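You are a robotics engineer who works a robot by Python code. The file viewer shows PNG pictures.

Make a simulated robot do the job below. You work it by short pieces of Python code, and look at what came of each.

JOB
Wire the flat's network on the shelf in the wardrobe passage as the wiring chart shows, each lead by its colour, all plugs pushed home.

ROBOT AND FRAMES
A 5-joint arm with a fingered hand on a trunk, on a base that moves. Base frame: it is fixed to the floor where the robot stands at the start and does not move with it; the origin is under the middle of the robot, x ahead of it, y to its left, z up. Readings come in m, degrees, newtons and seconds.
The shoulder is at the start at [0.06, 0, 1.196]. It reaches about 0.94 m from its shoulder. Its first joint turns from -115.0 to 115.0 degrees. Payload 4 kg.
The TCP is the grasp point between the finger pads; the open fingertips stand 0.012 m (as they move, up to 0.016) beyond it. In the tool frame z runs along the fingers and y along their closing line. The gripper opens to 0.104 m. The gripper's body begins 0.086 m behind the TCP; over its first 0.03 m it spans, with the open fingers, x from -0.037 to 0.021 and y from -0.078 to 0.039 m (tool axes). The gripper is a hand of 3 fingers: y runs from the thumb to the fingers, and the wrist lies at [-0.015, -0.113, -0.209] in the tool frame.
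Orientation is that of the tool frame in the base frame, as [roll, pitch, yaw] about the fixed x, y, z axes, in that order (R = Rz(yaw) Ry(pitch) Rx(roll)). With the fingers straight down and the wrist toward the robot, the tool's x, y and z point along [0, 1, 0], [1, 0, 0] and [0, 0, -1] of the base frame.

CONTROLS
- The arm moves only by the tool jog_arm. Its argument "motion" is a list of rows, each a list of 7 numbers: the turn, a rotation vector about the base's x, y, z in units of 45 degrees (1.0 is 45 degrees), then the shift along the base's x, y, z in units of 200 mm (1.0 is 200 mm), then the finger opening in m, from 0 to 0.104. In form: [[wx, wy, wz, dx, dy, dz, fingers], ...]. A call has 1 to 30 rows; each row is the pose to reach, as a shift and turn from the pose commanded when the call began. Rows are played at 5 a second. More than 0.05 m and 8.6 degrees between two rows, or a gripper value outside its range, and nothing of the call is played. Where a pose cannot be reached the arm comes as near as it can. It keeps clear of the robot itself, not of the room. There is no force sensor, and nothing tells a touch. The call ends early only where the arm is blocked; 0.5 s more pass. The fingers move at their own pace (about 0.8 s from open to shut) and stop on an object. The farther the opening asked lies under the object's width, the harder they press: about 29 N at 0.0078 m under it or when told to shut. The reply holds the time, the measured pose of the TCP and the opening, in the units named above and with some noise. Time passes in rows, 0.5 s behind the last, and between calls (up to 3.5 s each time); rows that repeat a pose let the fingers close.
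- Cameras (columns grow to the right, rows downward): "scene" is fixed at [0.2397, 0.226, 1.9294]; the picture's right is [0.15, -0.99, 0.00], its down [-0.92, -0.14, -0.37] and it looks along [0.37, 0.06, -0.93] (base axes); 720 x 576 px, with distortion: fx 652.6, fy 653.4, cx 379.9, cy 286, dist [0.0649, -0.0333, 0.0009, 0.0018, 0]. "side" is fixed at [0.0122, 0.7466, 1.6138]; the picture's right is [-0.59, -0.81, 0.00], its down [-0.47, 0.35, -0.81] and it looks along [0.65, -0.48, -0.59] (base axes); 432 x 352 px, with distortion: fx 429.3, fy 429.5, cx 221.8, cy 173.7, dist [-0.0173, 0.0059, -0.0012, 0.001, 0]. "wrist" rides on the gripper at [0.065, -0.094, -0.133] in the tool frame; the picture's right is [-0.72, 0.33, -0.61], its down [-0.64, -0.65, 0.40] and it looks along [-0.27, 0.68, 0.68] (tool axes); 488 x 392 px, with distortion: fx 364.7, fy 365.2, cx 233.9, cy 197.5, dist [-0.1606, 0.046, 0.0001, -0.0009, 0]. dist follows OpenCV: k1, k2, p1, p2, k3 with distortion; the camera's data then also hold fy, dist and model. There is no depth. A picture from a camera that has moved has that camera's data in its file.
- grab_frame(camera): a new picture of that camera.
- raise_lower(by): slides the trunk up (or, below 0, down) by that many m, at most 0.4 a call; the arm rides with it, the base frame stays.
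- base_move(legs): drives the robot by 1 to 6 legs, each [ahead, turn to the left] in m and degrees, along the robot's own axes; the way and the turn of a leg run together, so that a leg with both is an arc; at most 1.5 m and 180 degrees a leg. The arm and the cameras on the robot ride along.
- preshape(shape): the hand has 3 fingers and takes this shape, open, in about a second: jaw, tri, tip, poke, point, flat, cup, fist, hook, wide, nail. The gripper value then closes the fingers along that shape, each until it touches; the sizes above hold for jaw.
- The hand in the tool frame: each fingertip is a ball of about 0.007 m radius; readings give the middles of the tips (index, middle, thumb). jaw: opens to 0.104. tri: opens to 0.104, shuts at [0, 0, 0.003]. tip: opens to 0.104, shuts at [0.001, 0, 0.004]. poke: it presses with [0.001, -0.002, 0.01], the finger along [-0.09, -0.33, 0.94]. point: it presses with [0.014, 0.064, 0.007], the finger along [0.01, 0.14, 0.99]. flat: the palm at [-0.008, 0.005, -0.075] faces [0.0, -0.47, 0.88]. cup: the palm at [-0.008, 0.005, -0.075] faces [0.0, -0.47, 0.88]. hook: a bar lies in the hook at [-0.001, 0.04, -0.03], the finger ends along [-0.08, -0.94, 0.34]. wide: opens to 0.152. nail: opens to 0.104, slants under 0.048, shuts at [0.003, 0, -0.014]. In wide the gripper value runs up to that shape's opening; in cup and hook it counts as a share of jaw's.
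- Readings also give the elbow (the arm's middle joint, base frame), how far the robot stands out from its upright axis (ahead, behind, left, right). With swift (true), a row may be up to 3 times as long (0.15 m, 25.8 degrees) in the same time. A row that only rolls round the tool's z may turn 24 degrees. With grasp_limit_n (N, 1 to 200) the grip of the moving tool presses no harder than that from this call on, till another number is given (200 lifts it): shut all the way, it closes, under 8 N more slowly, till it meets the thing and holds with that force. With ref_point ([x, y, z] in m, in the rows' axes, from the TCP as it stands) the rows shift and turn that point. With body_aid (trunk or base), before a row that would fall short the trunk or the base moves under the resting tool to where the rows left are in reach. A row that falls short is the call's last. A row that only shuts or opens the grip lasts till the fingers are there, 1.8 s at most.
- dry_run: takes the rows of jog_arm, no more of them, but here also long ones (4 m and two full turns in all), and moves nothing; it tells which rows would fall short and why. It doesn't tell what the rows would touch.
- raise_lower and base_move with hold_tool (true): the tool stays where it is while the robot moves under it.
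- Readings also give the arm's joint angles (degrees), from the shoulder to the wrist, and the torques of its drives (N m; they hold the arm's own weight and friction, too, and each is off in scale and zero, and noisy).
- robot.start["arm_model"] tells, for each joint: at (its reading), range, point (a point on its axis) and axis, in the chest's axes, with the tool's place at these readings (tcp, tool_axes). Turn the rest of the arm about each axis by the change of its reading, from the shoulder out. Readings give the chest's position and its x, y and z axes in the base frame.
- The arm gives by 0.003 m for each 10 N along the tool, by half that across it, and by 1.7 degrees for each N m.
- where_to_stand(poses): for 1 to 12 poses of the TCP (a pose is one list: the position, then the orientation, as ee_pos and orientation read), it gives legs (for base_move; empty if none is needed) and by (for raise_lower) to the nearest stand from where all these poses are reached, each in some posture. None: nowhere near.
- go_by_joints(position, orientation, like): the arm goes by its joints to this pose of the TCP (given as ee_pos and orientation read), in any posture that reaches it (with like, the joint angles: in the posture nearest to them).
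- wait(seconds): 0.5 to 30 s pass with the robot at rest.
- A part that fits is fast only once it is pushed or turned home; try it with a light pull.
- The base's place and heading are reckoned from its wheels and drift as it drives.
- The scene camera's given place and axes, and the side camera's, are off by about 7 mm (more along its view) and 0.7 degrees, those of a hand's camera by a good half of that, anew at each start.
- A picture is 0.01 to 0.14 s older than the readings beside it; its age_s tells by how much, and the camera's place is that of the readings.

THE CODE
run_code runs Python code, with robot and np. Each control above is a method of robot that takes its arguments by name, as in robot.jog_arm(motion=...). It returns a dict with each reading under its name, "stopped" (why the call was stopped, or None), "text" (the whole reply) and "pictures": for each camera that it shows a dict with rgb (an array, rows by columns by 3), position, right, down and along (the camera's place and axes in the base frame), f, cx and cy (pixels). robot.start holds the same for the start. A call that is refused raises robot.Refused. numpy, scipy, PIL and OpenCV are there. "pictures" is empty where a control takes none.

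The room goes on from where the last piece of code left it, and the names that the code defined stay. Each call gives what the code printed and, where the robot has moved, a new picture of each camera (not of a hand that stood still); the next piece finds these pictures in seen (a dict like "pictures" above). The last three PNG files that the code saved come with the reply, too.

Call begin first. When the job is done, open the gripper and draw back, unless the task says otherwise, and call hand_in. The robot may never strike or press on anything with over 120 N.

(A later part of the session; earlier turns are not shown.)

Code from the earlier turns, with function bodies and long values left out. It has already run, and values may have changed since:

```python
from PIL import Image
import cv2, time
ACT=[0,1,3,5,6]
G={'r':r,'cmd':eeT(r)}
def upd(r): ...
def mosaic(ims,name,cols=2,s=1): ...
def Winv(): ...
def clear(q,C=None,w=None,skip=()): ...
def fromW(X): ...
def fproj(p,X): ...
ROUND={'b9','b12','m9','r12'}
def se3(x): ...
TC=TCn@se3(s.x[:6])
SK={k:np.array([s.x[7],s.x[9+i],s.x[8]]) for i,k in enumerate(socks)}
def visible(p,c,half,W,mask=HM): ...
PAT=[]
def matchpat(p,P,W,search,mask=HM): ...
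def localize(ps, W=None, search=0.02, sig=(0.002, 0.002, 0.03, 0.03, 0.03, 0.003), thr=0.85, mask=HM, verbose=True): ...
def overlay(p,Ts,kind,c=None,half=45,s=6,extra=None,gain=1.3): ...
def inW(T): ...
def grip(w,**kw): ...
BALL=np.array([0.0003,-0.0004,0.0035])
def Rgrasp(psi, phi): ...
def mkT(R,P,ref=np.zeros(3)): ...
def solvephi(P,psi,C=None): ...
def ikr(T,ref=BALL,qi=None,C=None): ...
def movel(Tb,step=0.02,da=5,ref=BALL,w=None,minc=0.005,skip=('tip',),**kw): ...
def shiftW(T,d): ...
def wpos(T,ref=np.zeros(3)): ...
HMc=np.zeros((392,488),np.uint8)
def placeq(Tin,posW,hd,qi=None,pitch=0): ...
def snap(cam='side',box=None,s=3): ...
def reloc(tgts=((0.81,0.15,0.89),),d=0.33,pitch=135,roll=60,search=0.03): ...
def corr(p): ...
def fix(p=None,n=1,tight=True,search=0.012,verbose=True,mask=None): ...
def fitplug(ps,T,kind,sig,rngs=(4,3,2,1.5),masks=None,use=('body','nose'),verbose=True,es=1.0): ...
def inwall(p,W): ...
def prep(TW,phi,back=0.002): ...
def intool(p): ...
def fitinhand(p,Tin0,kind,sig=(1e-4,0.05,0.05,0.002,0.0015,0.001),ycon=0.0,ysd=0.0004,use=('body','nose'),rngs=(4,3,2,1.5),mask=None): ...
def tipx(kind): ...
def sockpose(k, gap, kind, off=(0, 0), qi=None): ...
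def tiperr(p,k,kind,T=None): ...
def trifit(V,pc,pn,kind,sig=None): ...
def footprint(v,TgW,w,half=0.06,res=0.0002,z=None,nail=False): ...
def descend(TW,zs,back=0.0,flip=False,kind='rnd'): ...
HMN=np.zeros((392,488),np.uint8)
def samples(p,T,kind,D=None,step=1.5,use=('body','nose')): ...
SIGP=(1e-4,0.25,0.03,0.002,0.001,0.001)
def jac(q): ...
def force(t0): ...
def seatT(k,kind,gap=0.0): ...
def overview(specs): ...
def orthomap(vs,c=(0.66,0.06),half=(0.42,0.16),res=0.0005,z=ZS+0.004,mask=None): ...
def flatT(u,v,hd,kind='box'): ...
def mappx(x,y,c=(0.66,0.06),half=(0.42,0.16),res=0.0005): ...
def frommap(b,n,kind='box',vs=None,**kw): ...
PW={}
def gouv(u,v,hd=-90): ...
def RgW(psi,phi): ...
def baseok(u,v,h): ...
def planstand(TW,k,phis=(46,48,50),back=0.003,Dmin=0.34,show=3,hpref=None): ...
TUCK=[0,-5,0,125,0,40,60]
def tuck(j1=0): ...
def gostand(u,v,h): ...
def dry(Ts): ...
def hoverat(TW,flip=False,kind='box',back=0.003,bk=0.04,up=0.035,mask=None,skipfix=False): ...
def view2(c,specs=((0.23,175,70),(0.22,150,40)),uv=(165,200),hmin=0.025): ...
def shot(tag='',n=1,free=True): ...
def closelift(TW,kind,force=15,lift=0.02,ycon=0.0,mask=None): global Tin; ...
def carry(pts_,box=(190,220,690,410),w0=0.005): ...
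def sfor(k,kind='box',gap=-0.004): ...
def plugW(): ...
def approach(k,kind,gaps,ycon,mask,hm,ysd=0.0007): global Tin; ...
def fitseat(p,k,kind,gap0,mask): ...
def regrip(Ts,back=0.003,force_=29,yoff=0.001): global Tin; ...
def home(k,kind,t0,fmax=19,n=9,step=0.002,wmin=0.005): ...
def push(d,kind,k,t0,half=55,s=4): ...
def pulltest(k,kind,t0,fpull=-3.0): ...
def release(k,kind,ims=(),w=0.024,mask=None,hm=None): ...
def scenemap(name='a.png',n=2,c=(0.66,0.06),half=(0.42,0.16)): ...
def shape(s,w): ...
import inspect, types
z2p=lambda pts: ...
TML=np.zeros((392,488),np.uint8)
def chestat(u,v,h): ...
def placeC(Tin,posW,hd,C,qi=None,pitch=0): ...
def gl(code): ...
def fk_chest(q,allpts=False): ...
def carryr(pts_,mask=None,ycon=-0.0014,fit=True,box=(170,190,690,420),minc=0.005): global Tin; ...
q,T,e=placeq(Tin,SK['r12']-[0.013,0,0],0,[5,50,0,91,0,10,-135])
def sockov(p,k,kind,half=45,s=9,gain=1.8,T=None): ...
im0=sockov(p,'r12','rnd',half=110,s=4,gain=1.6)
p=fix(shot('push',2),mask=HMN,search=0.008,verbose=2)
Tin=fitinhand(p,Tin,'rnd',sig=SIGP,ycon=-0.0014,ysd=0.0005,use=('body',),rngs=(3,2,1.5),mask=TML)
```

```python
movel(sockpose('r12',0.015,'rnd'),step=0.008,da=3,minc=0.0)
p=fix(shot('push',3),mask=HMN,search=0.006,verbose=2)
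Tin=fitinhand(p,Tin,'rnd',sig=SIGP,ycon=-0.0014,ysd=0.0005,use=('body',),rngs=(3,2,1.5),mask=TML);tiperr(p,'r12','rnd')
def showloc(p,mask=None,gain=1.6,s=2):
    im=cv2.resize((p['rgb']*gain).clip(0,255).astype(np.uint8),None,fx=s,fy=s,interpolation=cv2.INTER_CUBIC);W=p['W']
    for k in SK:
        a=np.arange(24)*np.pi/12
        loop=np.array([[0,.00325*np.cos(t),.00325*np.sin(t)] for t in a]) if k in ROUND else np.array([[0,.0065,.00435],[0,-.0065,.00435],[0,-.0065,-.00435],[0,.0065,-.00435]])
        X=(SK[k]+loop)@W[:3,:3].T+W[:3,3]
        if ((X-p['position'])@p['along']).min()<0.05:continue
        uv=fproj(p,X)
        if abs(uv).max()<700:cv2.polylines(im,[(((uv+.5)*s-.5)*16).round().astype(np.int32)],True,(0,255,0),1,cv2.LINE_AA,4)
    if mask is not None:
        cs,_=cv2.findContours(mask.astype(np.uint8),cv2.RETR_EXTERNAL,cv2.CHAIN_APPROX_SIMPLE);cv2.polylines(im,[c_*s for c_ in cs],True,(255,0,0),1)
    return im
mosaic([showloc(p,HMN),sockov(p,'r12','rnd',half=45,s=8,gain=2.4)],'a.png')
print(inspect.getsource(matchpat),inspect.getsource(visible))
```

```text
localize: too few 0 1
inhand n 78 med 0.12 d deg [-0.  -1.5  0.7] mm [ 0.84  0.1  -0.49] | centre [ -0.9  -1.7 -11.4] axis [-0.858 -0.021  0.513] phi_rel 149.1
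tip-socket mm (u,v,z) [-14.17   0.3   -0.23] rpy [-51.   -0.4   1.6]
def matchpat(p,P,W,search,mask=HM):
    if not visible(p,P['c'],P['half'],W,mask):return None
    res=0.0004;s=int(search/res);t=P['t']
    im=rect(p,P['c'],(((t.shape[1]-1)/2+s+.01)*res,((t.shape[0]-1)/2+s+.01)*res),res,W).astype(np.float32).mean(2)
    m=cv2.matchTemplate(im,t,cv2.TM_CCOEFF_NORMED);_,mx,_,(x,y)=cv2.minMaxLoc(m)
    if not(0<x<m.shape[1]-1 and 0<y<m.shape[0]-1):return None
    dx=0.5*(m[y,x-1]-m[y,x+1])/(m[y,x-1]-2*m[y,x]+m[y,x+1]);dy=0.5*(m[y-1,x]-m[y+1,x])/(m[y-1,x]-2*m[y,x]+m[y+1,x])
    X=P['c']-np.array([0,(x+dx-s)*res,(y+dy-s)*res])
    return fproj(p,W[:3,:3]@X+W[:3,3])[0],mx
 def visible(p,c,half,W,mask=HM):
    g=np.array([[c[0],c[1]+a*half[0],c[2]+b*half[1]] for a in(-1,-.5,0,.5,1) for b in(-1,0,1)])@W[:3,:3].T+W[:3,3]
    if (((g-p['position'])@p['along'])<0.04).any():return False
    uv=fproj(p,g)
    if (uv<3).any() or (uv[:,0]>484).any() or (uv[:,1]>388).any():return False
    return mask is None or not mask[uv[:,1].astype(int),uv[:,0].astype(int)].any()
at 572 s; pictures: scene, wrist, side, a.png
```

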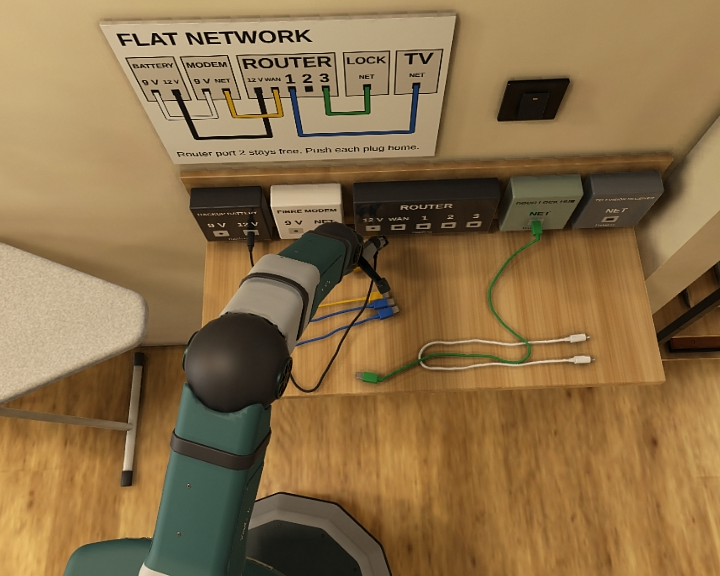

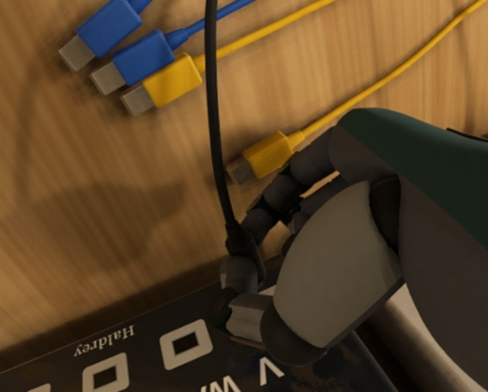

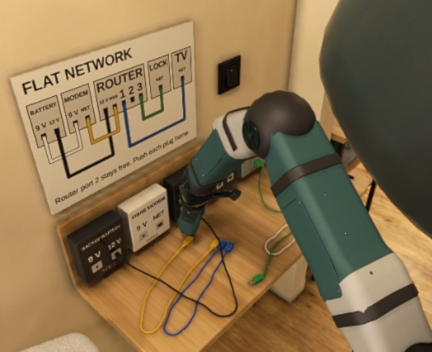

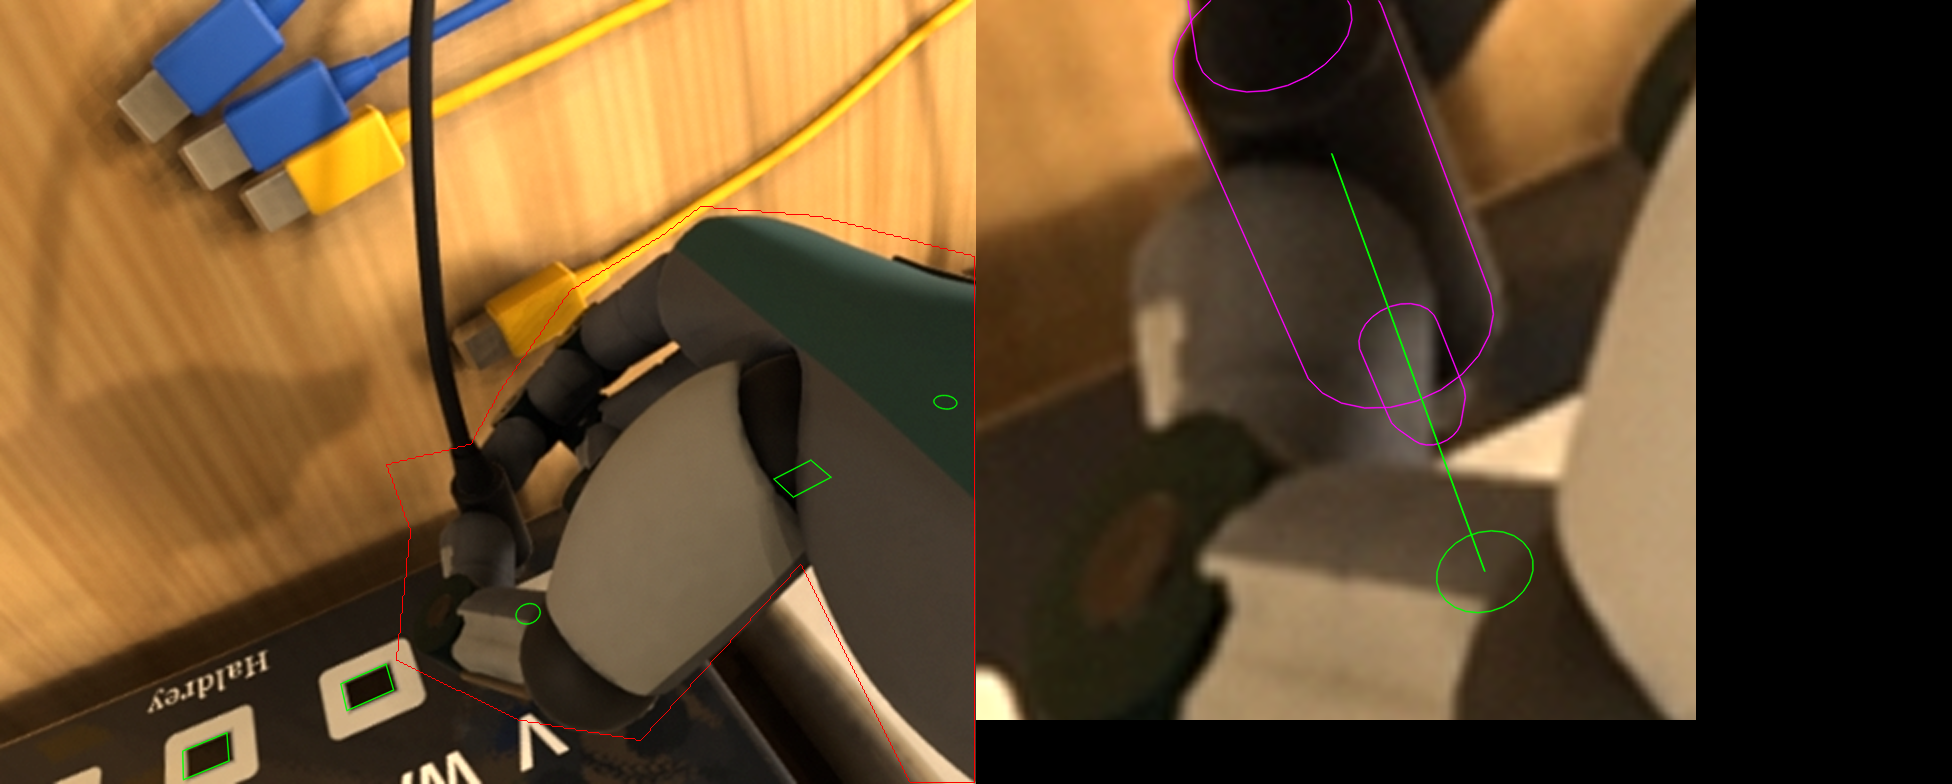

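```python
print({k:(v.shape if hasattr(v,'shape') and k=='t' else v) for k,v in PAT[10].items()})
for P in list(PAT):
    if P['name'][0]=='P' and not any(Q['name']=='S'+P['name'][1:] for Q in PAT):
        t=P['t'];hy,hx=(t.shape[0]-1)//2,(t.shape[1]-1)//2;ny,nx=18,23
        PAT.append(dict(P,name='S'+P['name'][1:],t=t[hy-ny:hy+ny+1,hx-nx:hx+nx+1].copy(),half=(nx*0.0004,ny*0.0004)))
HMNL=np.zeros((392,488),np.uint8)
cv2.fillPoly(HMNL,[(np.array([(445,470),(480,435),(575,315),(665,245),(700,208),(820,225),(976,260),(976,784),(905,784),(800,575),(650,730),(560,725),(515,695),(420,660),(405,620),(435,520)])/2).round().astype(np.int32)],1)
p=fix(p,mask=HMNL,search=0.005,verbose=2);tiperr(p,'r12','rnd')
movel(sockpose('r12',0.005,'rnd'),step=0.004,da=3,minc=-0.005)
p=fix(shot('push',3),mask=HMNL,search=0.005,verbose=2)
Tin=fitinhand(p,Tin,'rnd',sig=SIGP,ycon=-0.0014,ysd=0.0005,use=('body',),rngs=(3,2,1.5),mask=TML);tiperr(p,'r12','rnd')
mosaic([showloc(p,HMNL),sockov(p,'r12','rnd',half=55,s=7,gain=2.4)],'a.png')
t0=list(G['r']['joint torques'])
```

```text
{'name': 'PrW', 'c': array([0.8096, 0.1096, 0.8652]), 'half': (0.016, 0.014), 't': (71, 81)}
loc n 2 rms px 0.04 rot [ 0.03  0.01 -0.02] shift mm [ 1.5  0.7 -0.8] ['H1015', 'SrW']
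tip-socket mm (u,v,z) [-15.66  -0.4    0.56] rpy [-51.   -0.4   1.6]
loc n 2 rms px 0.10 rot [ 0.06  0.02 -0.06] shift mm [-0.3  0.6 -0.5] ['H1015', 'SrW']
inhand n 76 med 0.12 d deg [ 0.  -0.3 -1.3] mm [-0.1   0.04 -0.04] | centre [ -0.8  -1.6 -11.4] axis [-0.861 -0.044  0.507] phi_rel 149.5
tip-socket mm (u,v,z) [-4.79 -0.8   1.01] rpy [-49.9  -1.3  -0.6]
at 573 s; pictures: scene, wrist, side, a.png
```

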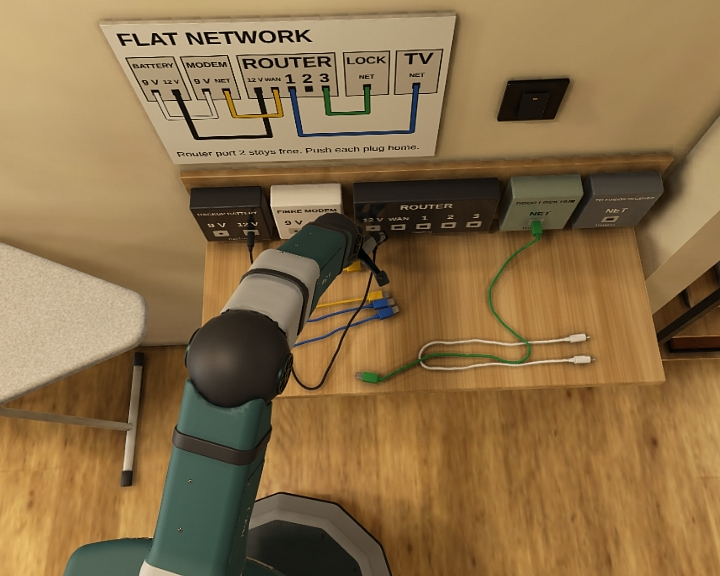

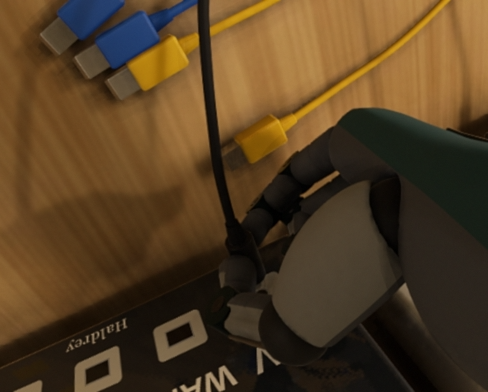

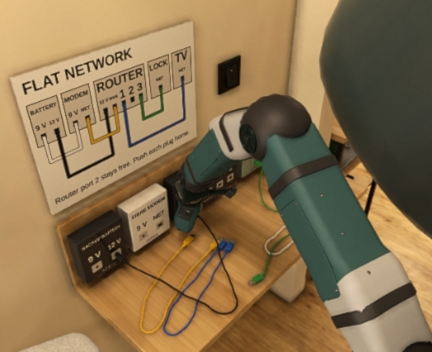

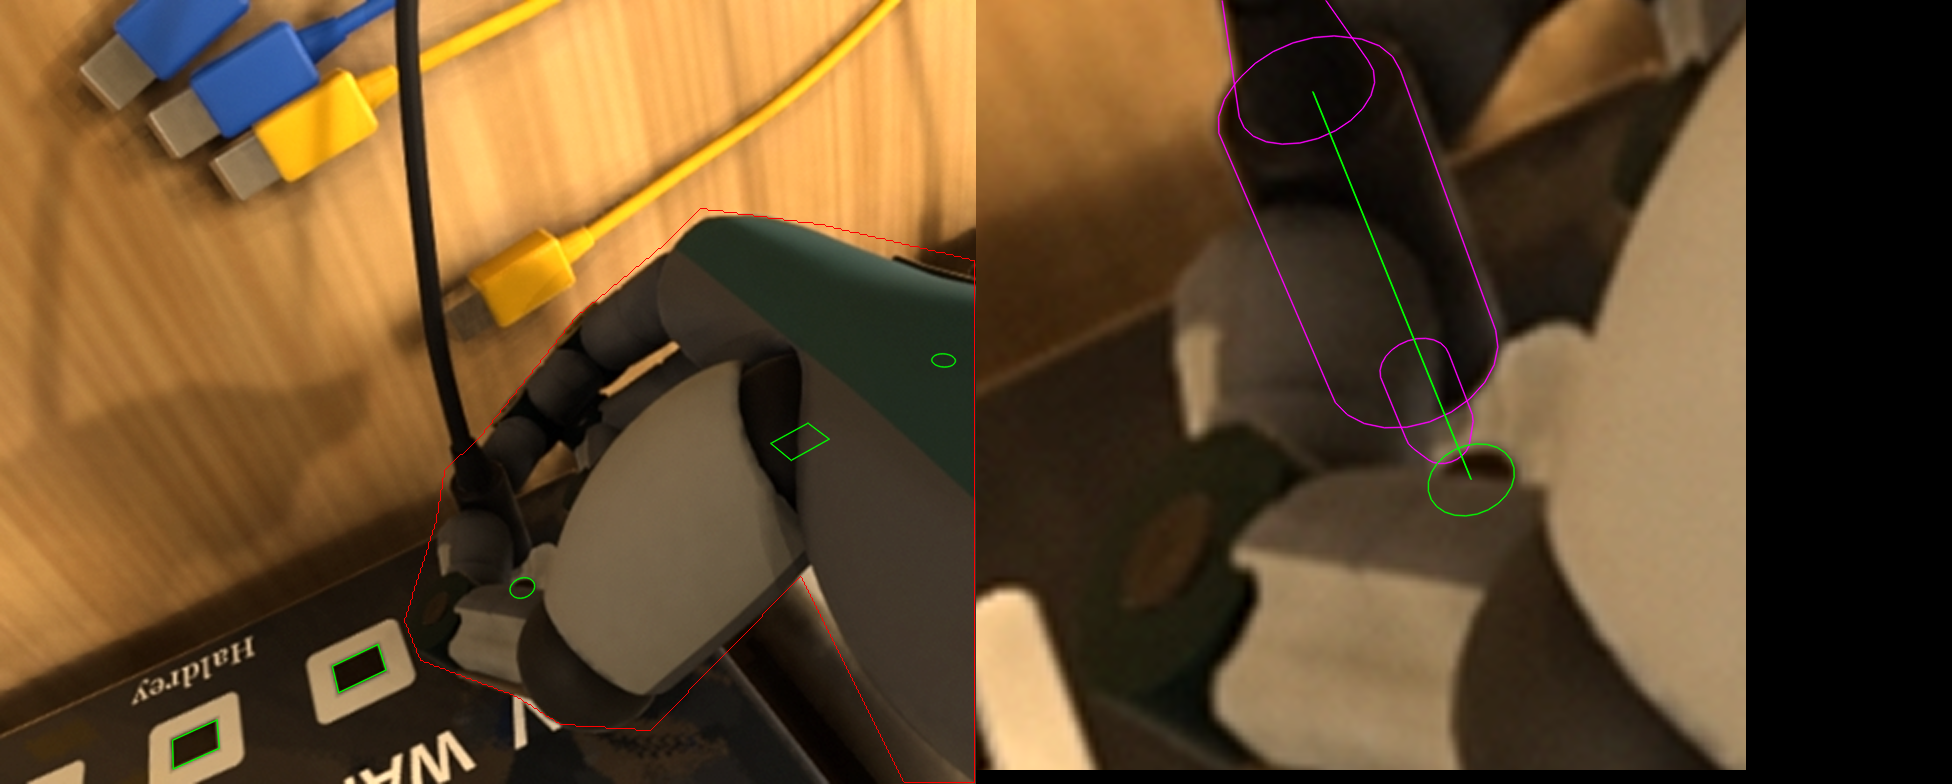

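```python
G['hm']=HMNL
def push(d,kind,k,t0,half=55,s=4):
    movel(shiftW(G['cmd'],d),step=0.003,minc=-0.02);p=shot('push');p['W']=G['W'].copy()
    tip=(Winv()@G['cmd']@Tin@np.array([tipx(kind),0,0,1]))[:3]-SK[k];F=force(t0);G['F']=F
    Wg=G['W'].copy();Wg[:3,3]+=G['W'][:3,0]*max(0,F[0])*0.0004
    W=localize(corr(p),W=Wg,search=0.008,mask=G['hm'],sig=(0.005,0.005,0.005,0.004,0.004,0.004),verbose=False);tt=None
    if W is not None:
        p['W']=W;tt=(np.linalg.inv(W)@G['cmd']@Tin@np.array([tipx(kind),0,0,1]))[:3]-SK[k]
    G['tt']=tt
    print('cmd tip',(tip*1e3).round(1),'seen hand tip',None if tt is None else (tt*1e3).round(1),'F',F,'w',G['r']['width']);return p,sockov(p,k,kind,half=half,s=s,gain=G.get('gain',1.5))
G['gain']=2.6
Tin=fitinhand(p,Tin@se3(np.array([0,0,0.025,0,0,0])),'rnd',sig=(1e-4,0.25,0.004,0.002,0.001,0.001),ycon=-0.0014,ysd=0.0005,use=('body',),rngs=(2,1.5),mask=TML);d=tiperr(p,'r12','rnd')
ims=[]
pp,im=push((0.003,-d[1],-d[2]),'rnd','r12',t0,half=35,s=6);ims.append(im)
for i in range(4):
    pp,im=push((0.0017,0,0),'rnd','r12',t0,half=35,s=6);ims.append(im)
    if G['F'][0]>3:break
mosaic(ims,'a.png',3)
```

```text
inhand n 75 med 0.16 d deg [-0.   0.8 -0. ] mm [ 0.2   0.03 -0.01] | centre [ -0.9  -1.6 -11.3] axis [-0.854 -0.02   0.52 ] phi_rel 148.7
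tip-socket mm (u,v,z) [-4.58 -0.68  0.37] rpy [-49.9   0.3  -0.3]
cmd tip [-1.6  0.   0. ] seen hand tip [-1.9  0.4 -0.1] F [ 0.4 -0.1 -0.3] w 0.0077
cmd tip [0.1 0.  0. ] seen hand tip [ 0.2  0.3 -0.3] F [ 0.1 -0.6 -0.2] w 0.0077
cmd tip [1.8 0.  0. ] seen hand tip [ 2.1  0.1 -0.8] F [ 0.9 -0.1 -0.3] w 0.0077
cmd tip [3.5 0.  0. ] seen hand tip [ 3.   0.3 -0.7] F [1.6 0.5 0.4] w 0.0078
cmd tip [5.2 0.  0. ] seen hand tip [ 4.4  0.4 -1. ] F [ 2.5 -0.3  0.4] w 0.0077
at 578 s; pictures: scene, wrist, side, a.png
```

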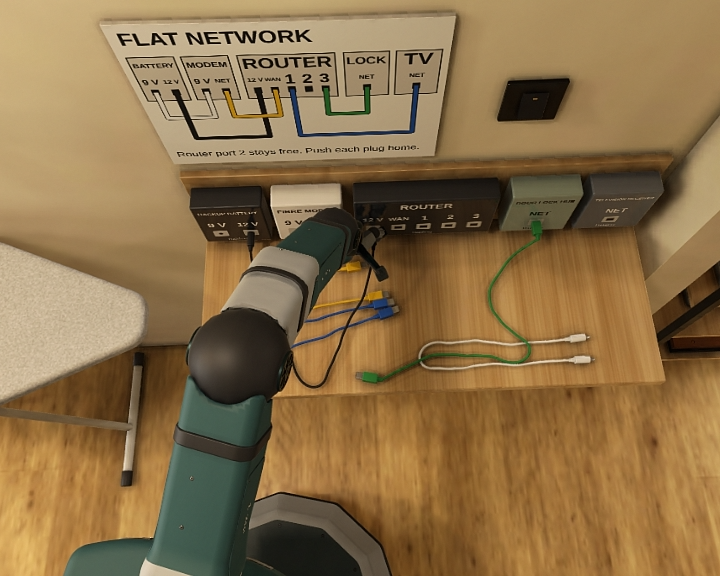

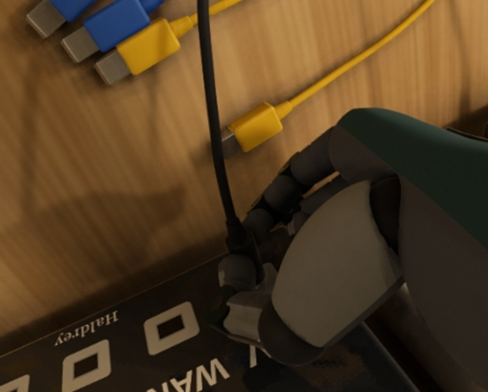

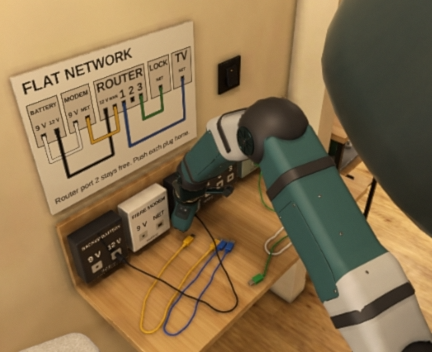

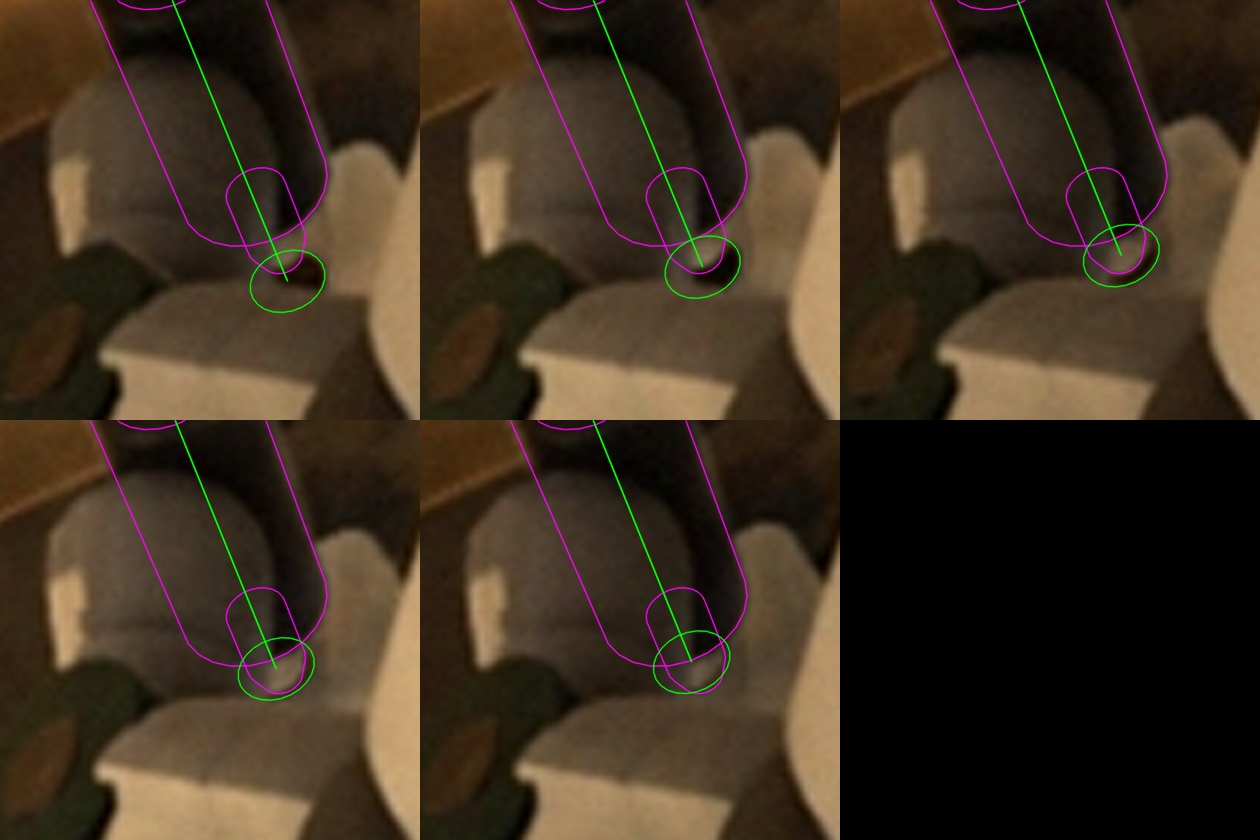

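```python
grip(0.0,grasp_limit_n=26);upd(robot.wait(seconds=0.5));print(G['r']['width'],force(t0))
G['cv']=(245,265)
home('r12','rnd',t0,fmax=12,n=8,step=0.0018,wmin=0.004)
```

```text
0.0066 [2.6 0.5 1.2]
cmd tip [7. 0. 0.] seen hand tip [ 5.6  0.6 -1.3] F [4.5 0.5 2. ] w 0.0066
cmd tip [8.8 0.  0. ] seen hand tip [ 6.4  0.7 -1.5] F [6.1 1.2 2.5] w 0.0066
cmd tip [10.6  0.1  0. ] seen hand tip [ 7.7  0.6 -1.9] F [8.3 0.8 3.4] w 0.0067
cmd tip [12.4  0.1  0. ] seen hand tip [ 8.1  0.2 -2. ] F [9.7 2.2 2.9] w 0.0068
cmd tip [14.2  0.1  0. ] seen hand tip [11.2  0.3 -1.7] F [6.7 2.3 3.2] w 0.0069
cmd tip [16.   0.1  0. ] seen hand tip [11.8  0.2 -1.9] F [9.6 3.1 2.8] w 0.0069
cmd tip [17.8  0.1  0. ] seen hand tip [12.   0.3 -1.9] F [14.3  4.2  2.5] w 0.0069
at 586 s; pictures: scene, wrist, side, a.png
```

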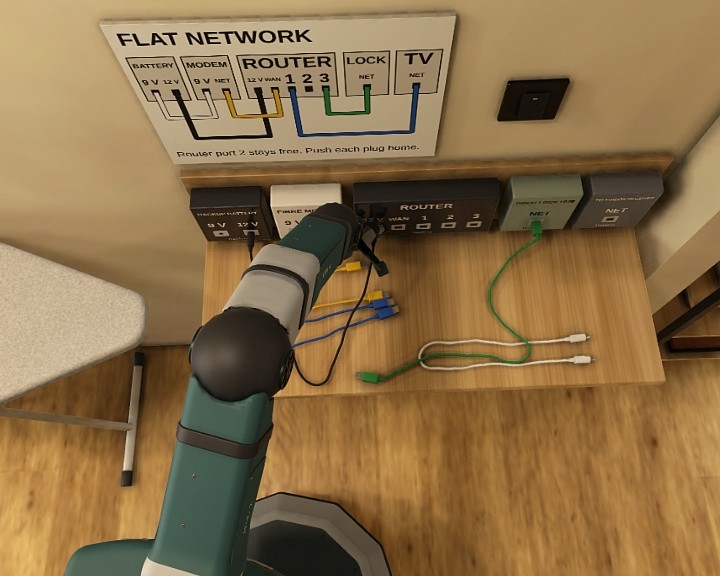

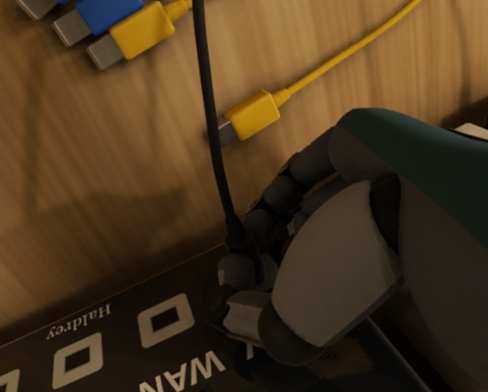

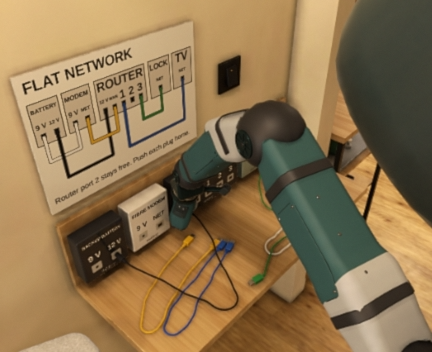

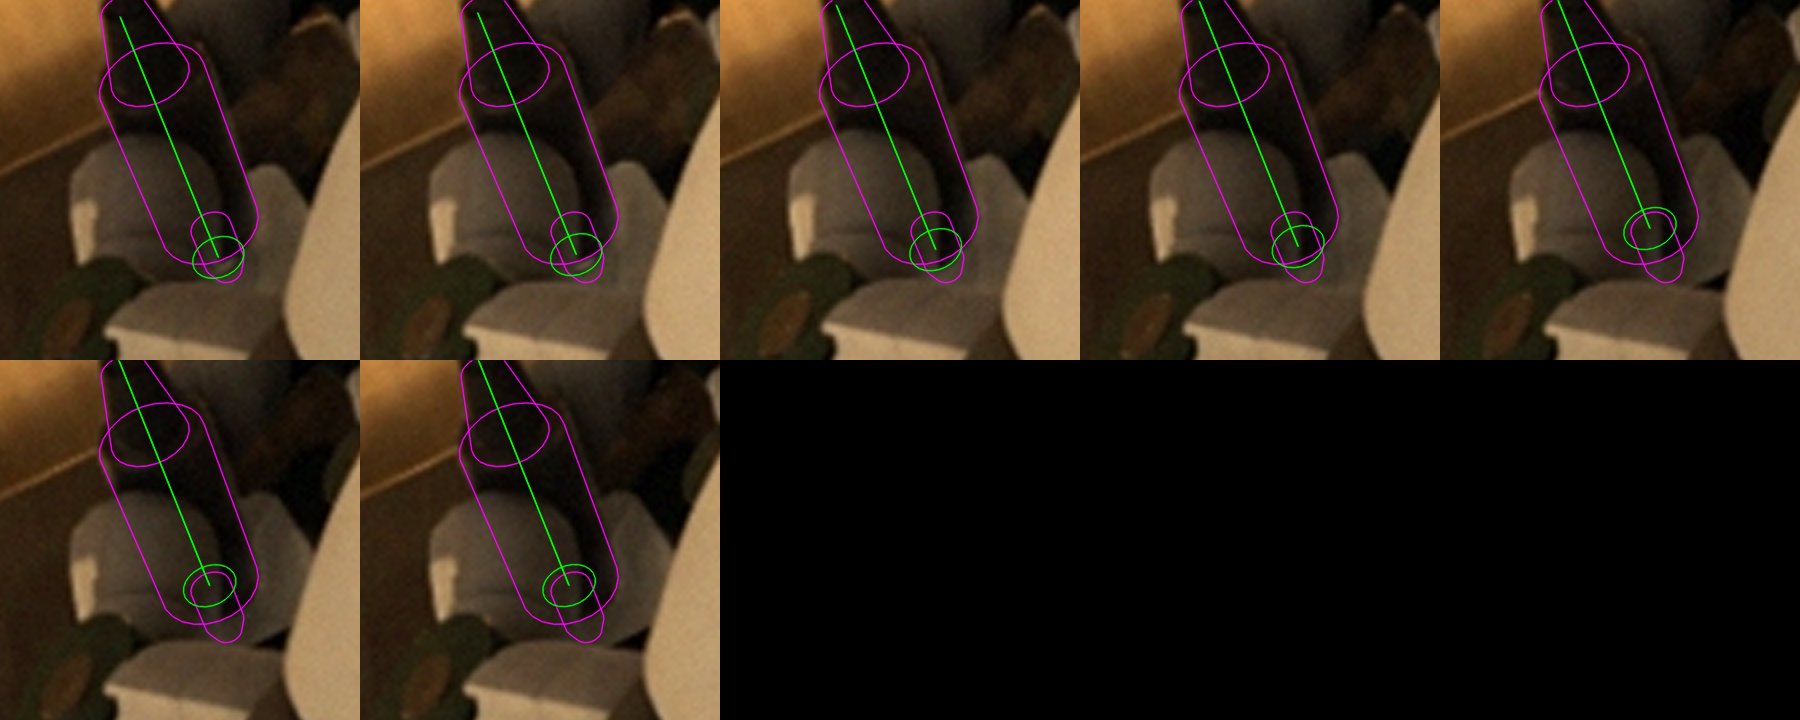

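```python
ims=pulltest('r12','rnd',t0,-2.5)
print(force(t0))
grip(0.022)
Tz=G['cmd'].copy();Tz[:3,3]-=Tz[:3,2]*0.025;Tz=shiftW(Tz,(-0.004,0,0.0));movel(Tz,step=0.008,minc=-0.02)
p=fix(shot('push',2),mask=HMNL,verbose=2)
Tz=G['cmd'].copy();Tz[:3,3]-=Tz[:3,2]*0.02;movel(shiftW(Tz,(-0.01,0,0.04)),step=0.012,minc=-0.02)
mosaic(ims+[overlay(inwall(p,p['W']),seatT('r12','rnd'),'rnd',half=45,s=5,gain=2.6)],'a.png',3)
```

```text
cmd tip [11.4  0.1  0. ] seen hand tip [11.5  0.3 -1.5] F [1.7 2.1 2.8] w 0.0067
cmd tip [10.2  0.1  0. ] seen hand tip [10.8 -0.3 -1. ] F [-0.5  1.1  2. ] w 0.0065
cmd tip [9. 0. 0.] seen hand tip [ 9.  -1.  -1.2] F [ 2.4  2.8 -0.6] w 0.0063
cmd tip [7.8 0.  0. ] seen hand tip [ 8.9 -0.8 -1.3] F [-1.4  3.2  1.3] w 0.0053
cmd tip [6.6 0.  0. ] seen hand tip [ 8.8 -0.9 -1.3] F [-4.   2.6 -0.8] w 0.0052
[1.9 2.8 1.3]
loc n 4 rms px 0.15 rot [ 0.16 -0.01 -0.13] shift mm [-0.1  0.1  0.7] ['PrW', 'H1015', 'SrW', 'Sr1']
at 597 s; pictures: scene, wrist, side, a.png
```

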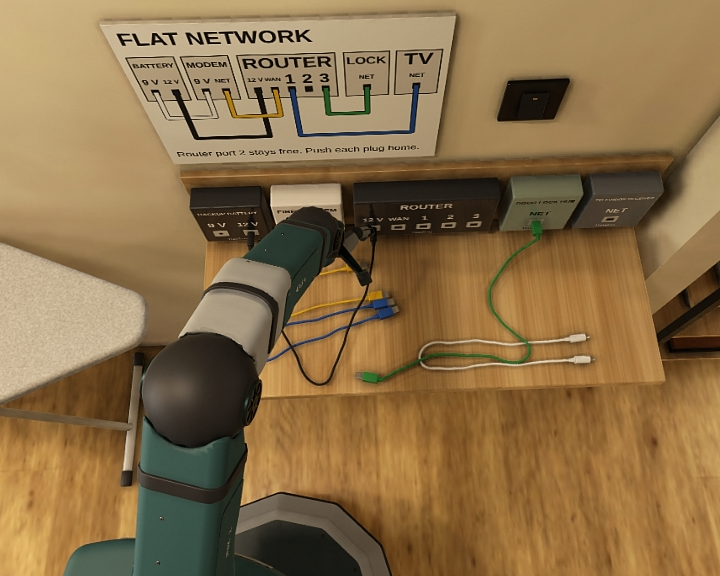

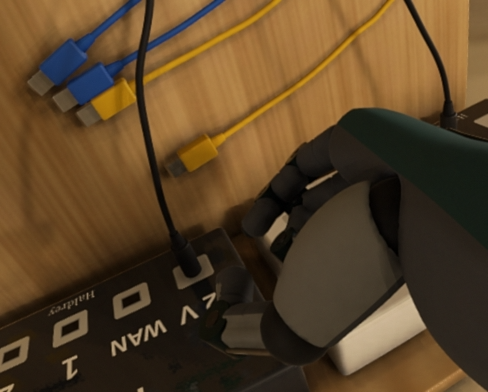

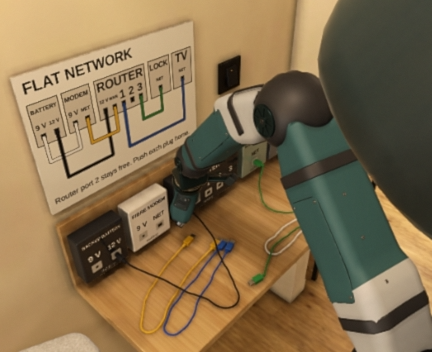

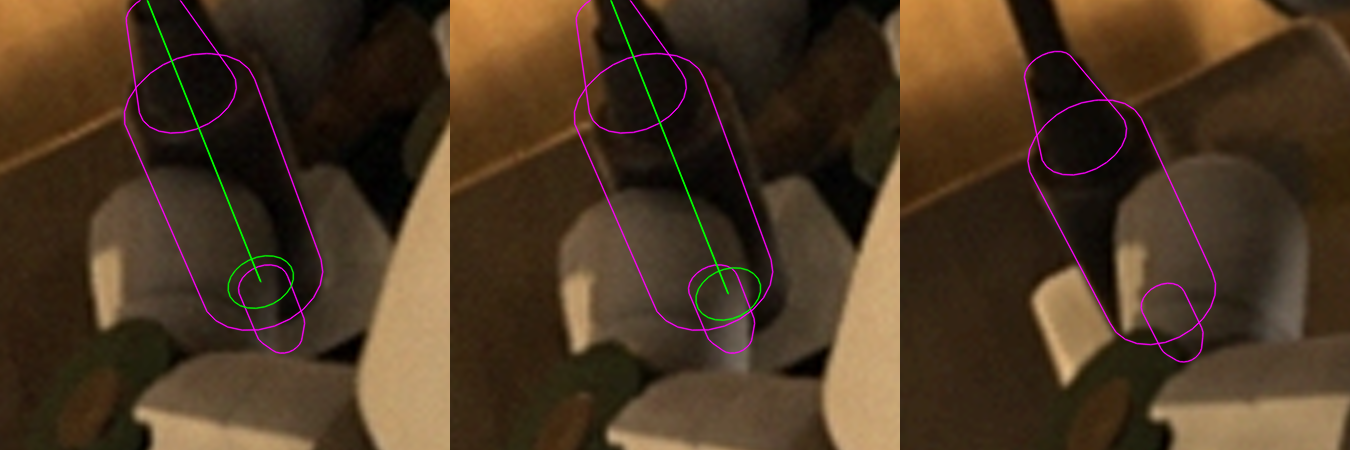

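```python
p=fix(shot('v',3),mask=cv2.dilate(HMNL,np.ones((15,15))),verbose=1);Ts=fitseat(p,'r12','rnd',0.0,cv2.dilate(HMNL,np.ones((9,9))))
Image.fromarray(overlay(inwall(p,p['W']),[seatT('r12','rnd'),Ts],'rnd',half=35,s=9,gain=3)).save('b.png')
movel(shiftW(G['cmd'],(-0.05,0,0.07)),minc=0.0)
shape('tip',0.026)
print(TUCK);tuck(-60)
v=scenemap()
```

```text
loc n 6 rms px 0.10 rot [ 0.05  0.   -0.06] shift mm [-0.1 -0.3  0.4] 
fit n 53 med px 0.20 d deg [-0.1 -0.7 -0.7] mm [1.14 0.06 0.03]
gap mm -1.14 off [-0.1  0.2] rpy [-0.1 -0.7 -0.7]
[0, -5, 0, 125, 0, 40, 60]
at 611 s; pictures: scene, wrist, side, b.png, a.png
```

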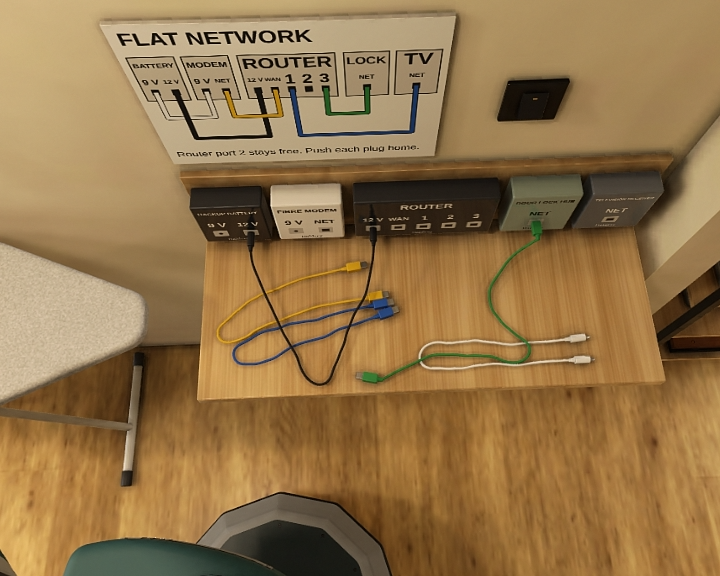

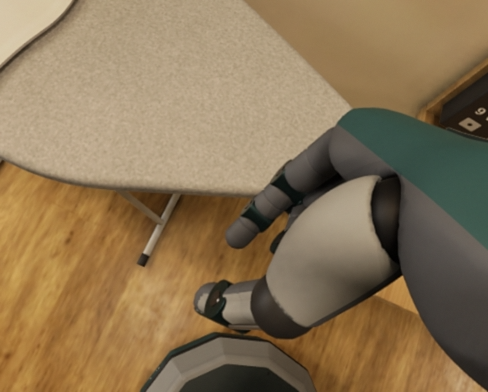

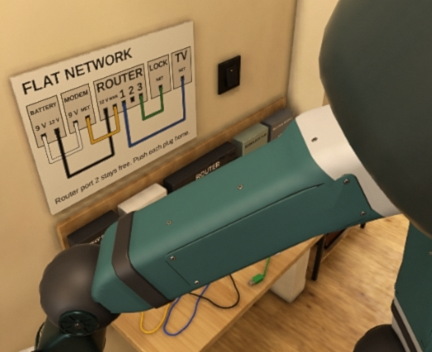

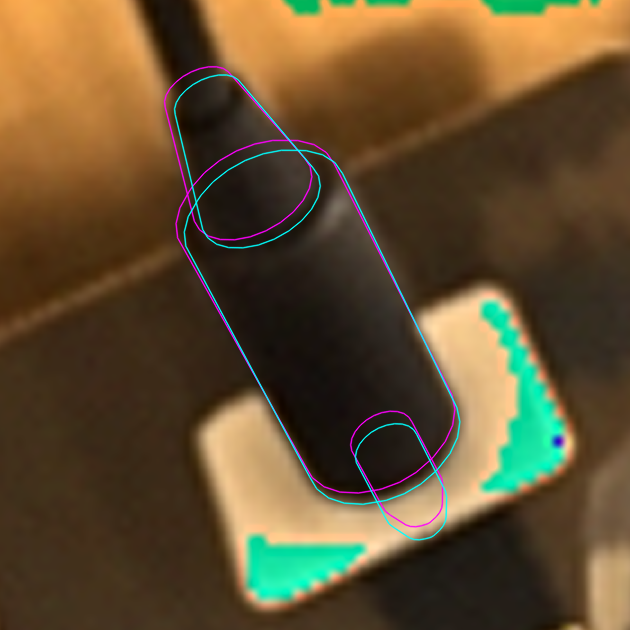

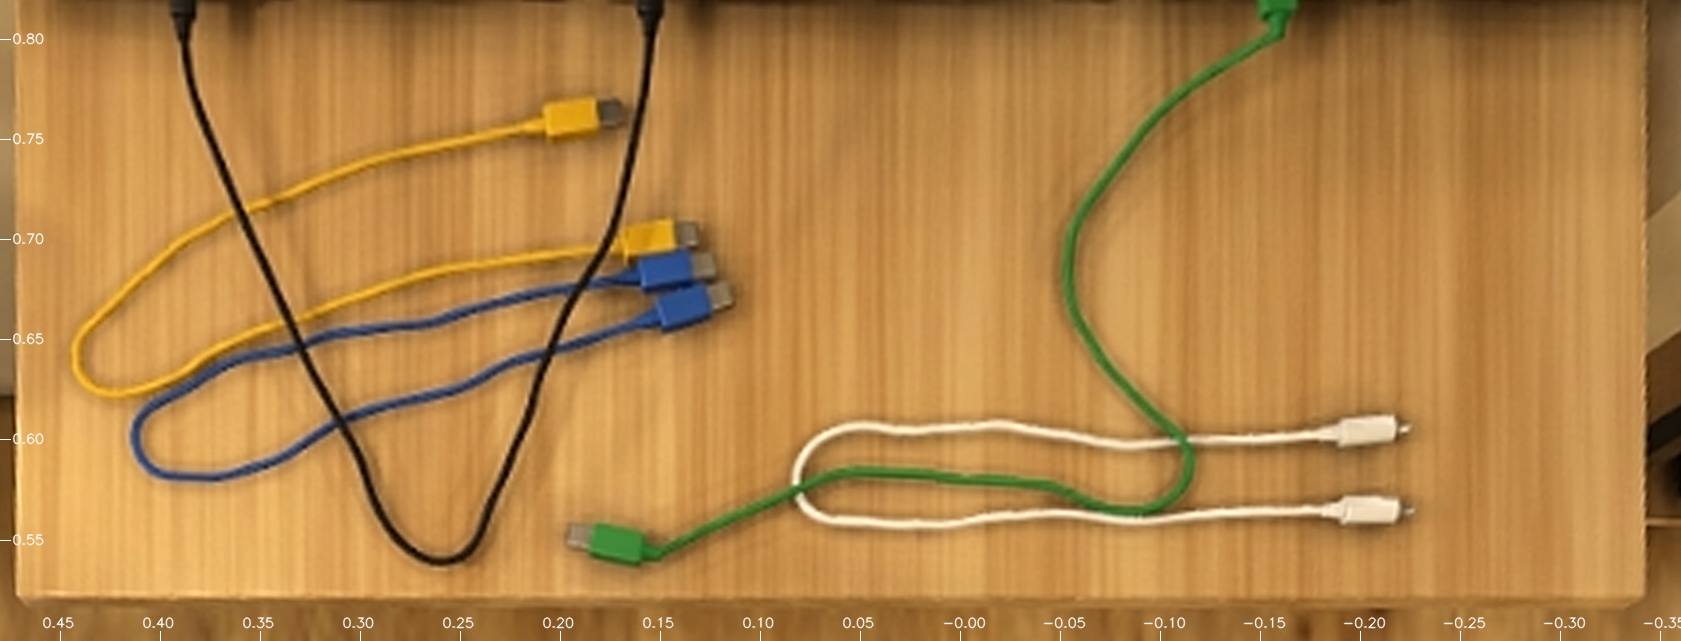

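```python
PW['g2']=frommap((615,543),(575,536),'box')
Tv=flatT(0.61,0.13,0)
o=planstand(Tv,'r3',phis=(48,),Dmin=0.28,show=8)
def solveC(P,psi,C): return solvephi(fromW(P),psi,C)
for b in[(o[3][0],o[3][1],o[2])]:
    C=chestat(*b)
    for P,hd in[((0.548,0.172),84),((0.59,0.15),84),((0.60,0.14),60),((0.61,0.13),30),((0.61,0.13),0)]:
        P=(*P,0.809);ph=solveC(P,hd,C);T=mkT(Rgrasp(hd,ph),fromW(P),BALL);q,M,ep,eo=ikr(T,qi=[30,30,0,110,0,0,0],C=C);print(P,hd,round(ph,1),q[ACT].round(0),round(ep,4),round(eo,2),clear(q,C,0.02,skip=('tip',)))
```

```text
uvz [0.5485 0.1725 0.8062] rpy [ 0.   0.  80.1]
cost 0.23 phi 48 head -18 base [0.092 0.556] drive 0.035 Dp 0.41 Di 0.62 margin 0.157 j1 [27. 27.]
cost 0.23 phi 48 head -18 base [0.113 0.534] drive 0.035 Dp 0.38 Di 0.59 margin 0.141 j1 [27. 27.]
cost 0.23 phi 48 head -18 base [0.106 0.541] drive 0.035 Dp 0.39 Di 0.60 margin 0.148 j1 [27. 27.]
cost 0.23 phi 48 head -18 base [0.099 0.548] drive 0.035 Dp 0.40 Di 0.61 margin 0.155 j1 [27. 27.]
cost 0.23 phi 48 head -18 base [0.12  0.527] drive 0.035 Dp 0.37 Di 0.58 margin 0.134 j1 [27. 27.]
cost 0.23 phi 48 head -16 base [0.093 0.552] drive 0.033 Dp 0.41 Di 0.62 margin 0.159 j1 [29. 29.]
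cost 0.23 phi 48 head -16 base [0.114 0.53 ] drive 0.033 Dp 0.38 Di 0.59 margin 0.148 j1 [29. 29.]
cost 0.23 phi 48 head -16 base [0.107 0.538] drive 0.033 Dp 0.39 Di 0.60 margin 0.156 j1 [29. 29.]
(0.548, 0.172, 0.809) 84 -31.6 [ 23.  44. 121. -32. -46.] 0.0 0.05 (0.0322, 'finger-shelf')
(0.59, 0.15, 0.809) 84 -30.3 [ 22.  47. 111. -25. -44.] 0.0 0.06 (0.0327, 'thumb-shelf')
(0.6, 0.14, 0.809) 60 -9.2 [ 24.  48. 102.  -8. -15.] 0.0 0.08 (0.038, 'thumb-shelf')
(0.61, 0.13, 0.809) 30 12.4 [ 26.  50. 101.  -9.  20.] 0.0 0.08 (0.0374, 'finger-shelf')
(0.61, 0.13, 0.809) 0 48.4 [ 27.  55. 112. -45.  62.] 0.0 0.02 (0.0236, 'finger-shelf')
at 611 s; pictures: none, as the robot has not moved
```

```python
tuck(0);gouv(0.11,0.537,-18)
ps=reloc(((0.81,0.1,0.89),(0.81,0.25,0.89)))
V=view2((0.55,0.172,0.806))
PW['g2']=fitplug(V,PW['g2'],'box',[1e-4,0.01,0.1,.004,.004,.0005],masks=[HMc]*2,rngs=(8,6,4,3,2,1.5));print(inW(G['W']@PW['g2']))
mosaic([overlay(v_,PW['g2'],'box',half=70,s=5,gain=1.4) for v_ in V],'a.png')
```

```text
turn -71.81441818912391 drive -0.13765054156414142
base [  0.1077   0.5357 -83.752 ]
base [  0.1078   0.5356 -18.2627]
loc n 45 rms px 0.30 rot [-0.13  0.08  0.84] shift mm [-1.5  3.5 -2.1] 
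base [  0.1121   0.5397 -19.1144]
localize: too few 0 0
localize: too few 0 0
fit n 192 med px 0.36 d deg [ 0.  -0.1 -3.2] mm [-2.22  0.76  0.31]
uvz [0.5474 0.1704 0.8066] rpy [ 0.  -0.1 76.8]
at 633 s; pictures: scene, wrist, side, a.png
```

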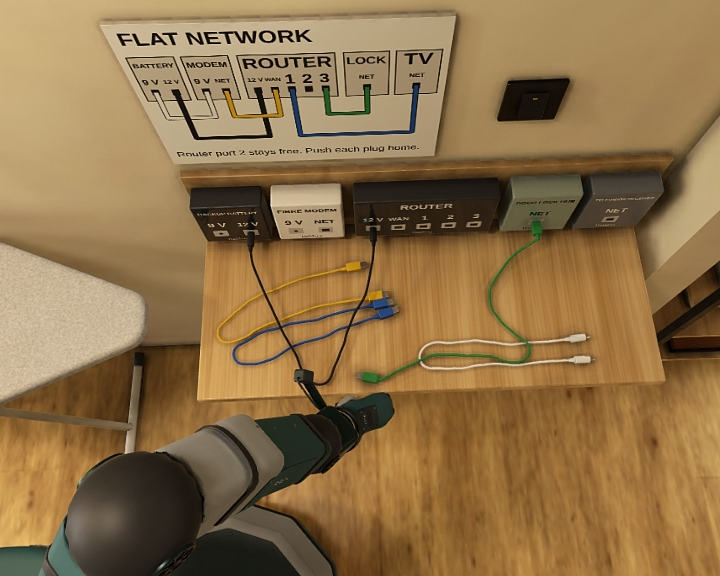

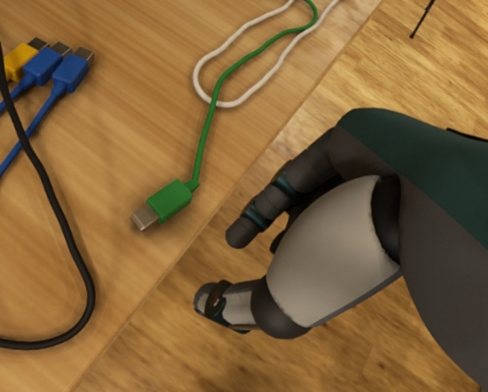

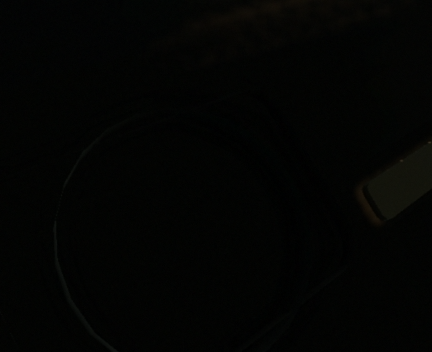

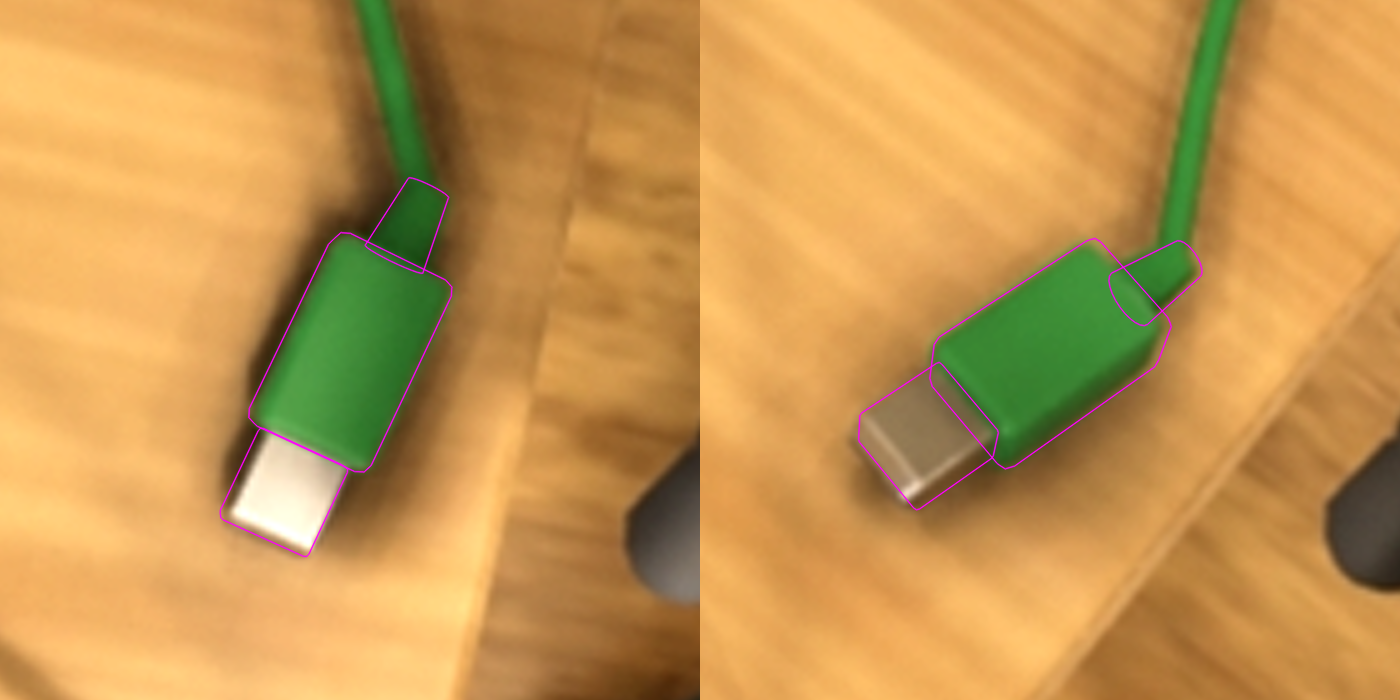

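```python
PW['g2']=hoverat(PW['g2'],False,'box',back=0.002)
```

```text
phi -24.251040948558042
[ 26.2  37.5   0.  120.8   0.  -21.3 -39.5] (0.0392, 'tip-shelf')
loc n 9 rms px 0.06 rot [-0.02 -0.01 -0.02] shift mm [-0.3 -0.8  0.5] 
fit n 116 med px 0.28 d deg [-0.  -0.1  0.7] mm [ 2.05  0.13 -0.13]
uvz [0.5477 0.1725 0.8064] rpy [ 0.  -0.2 77.5]
at 637 s; pictures: scene, wrist, side, a.png
```

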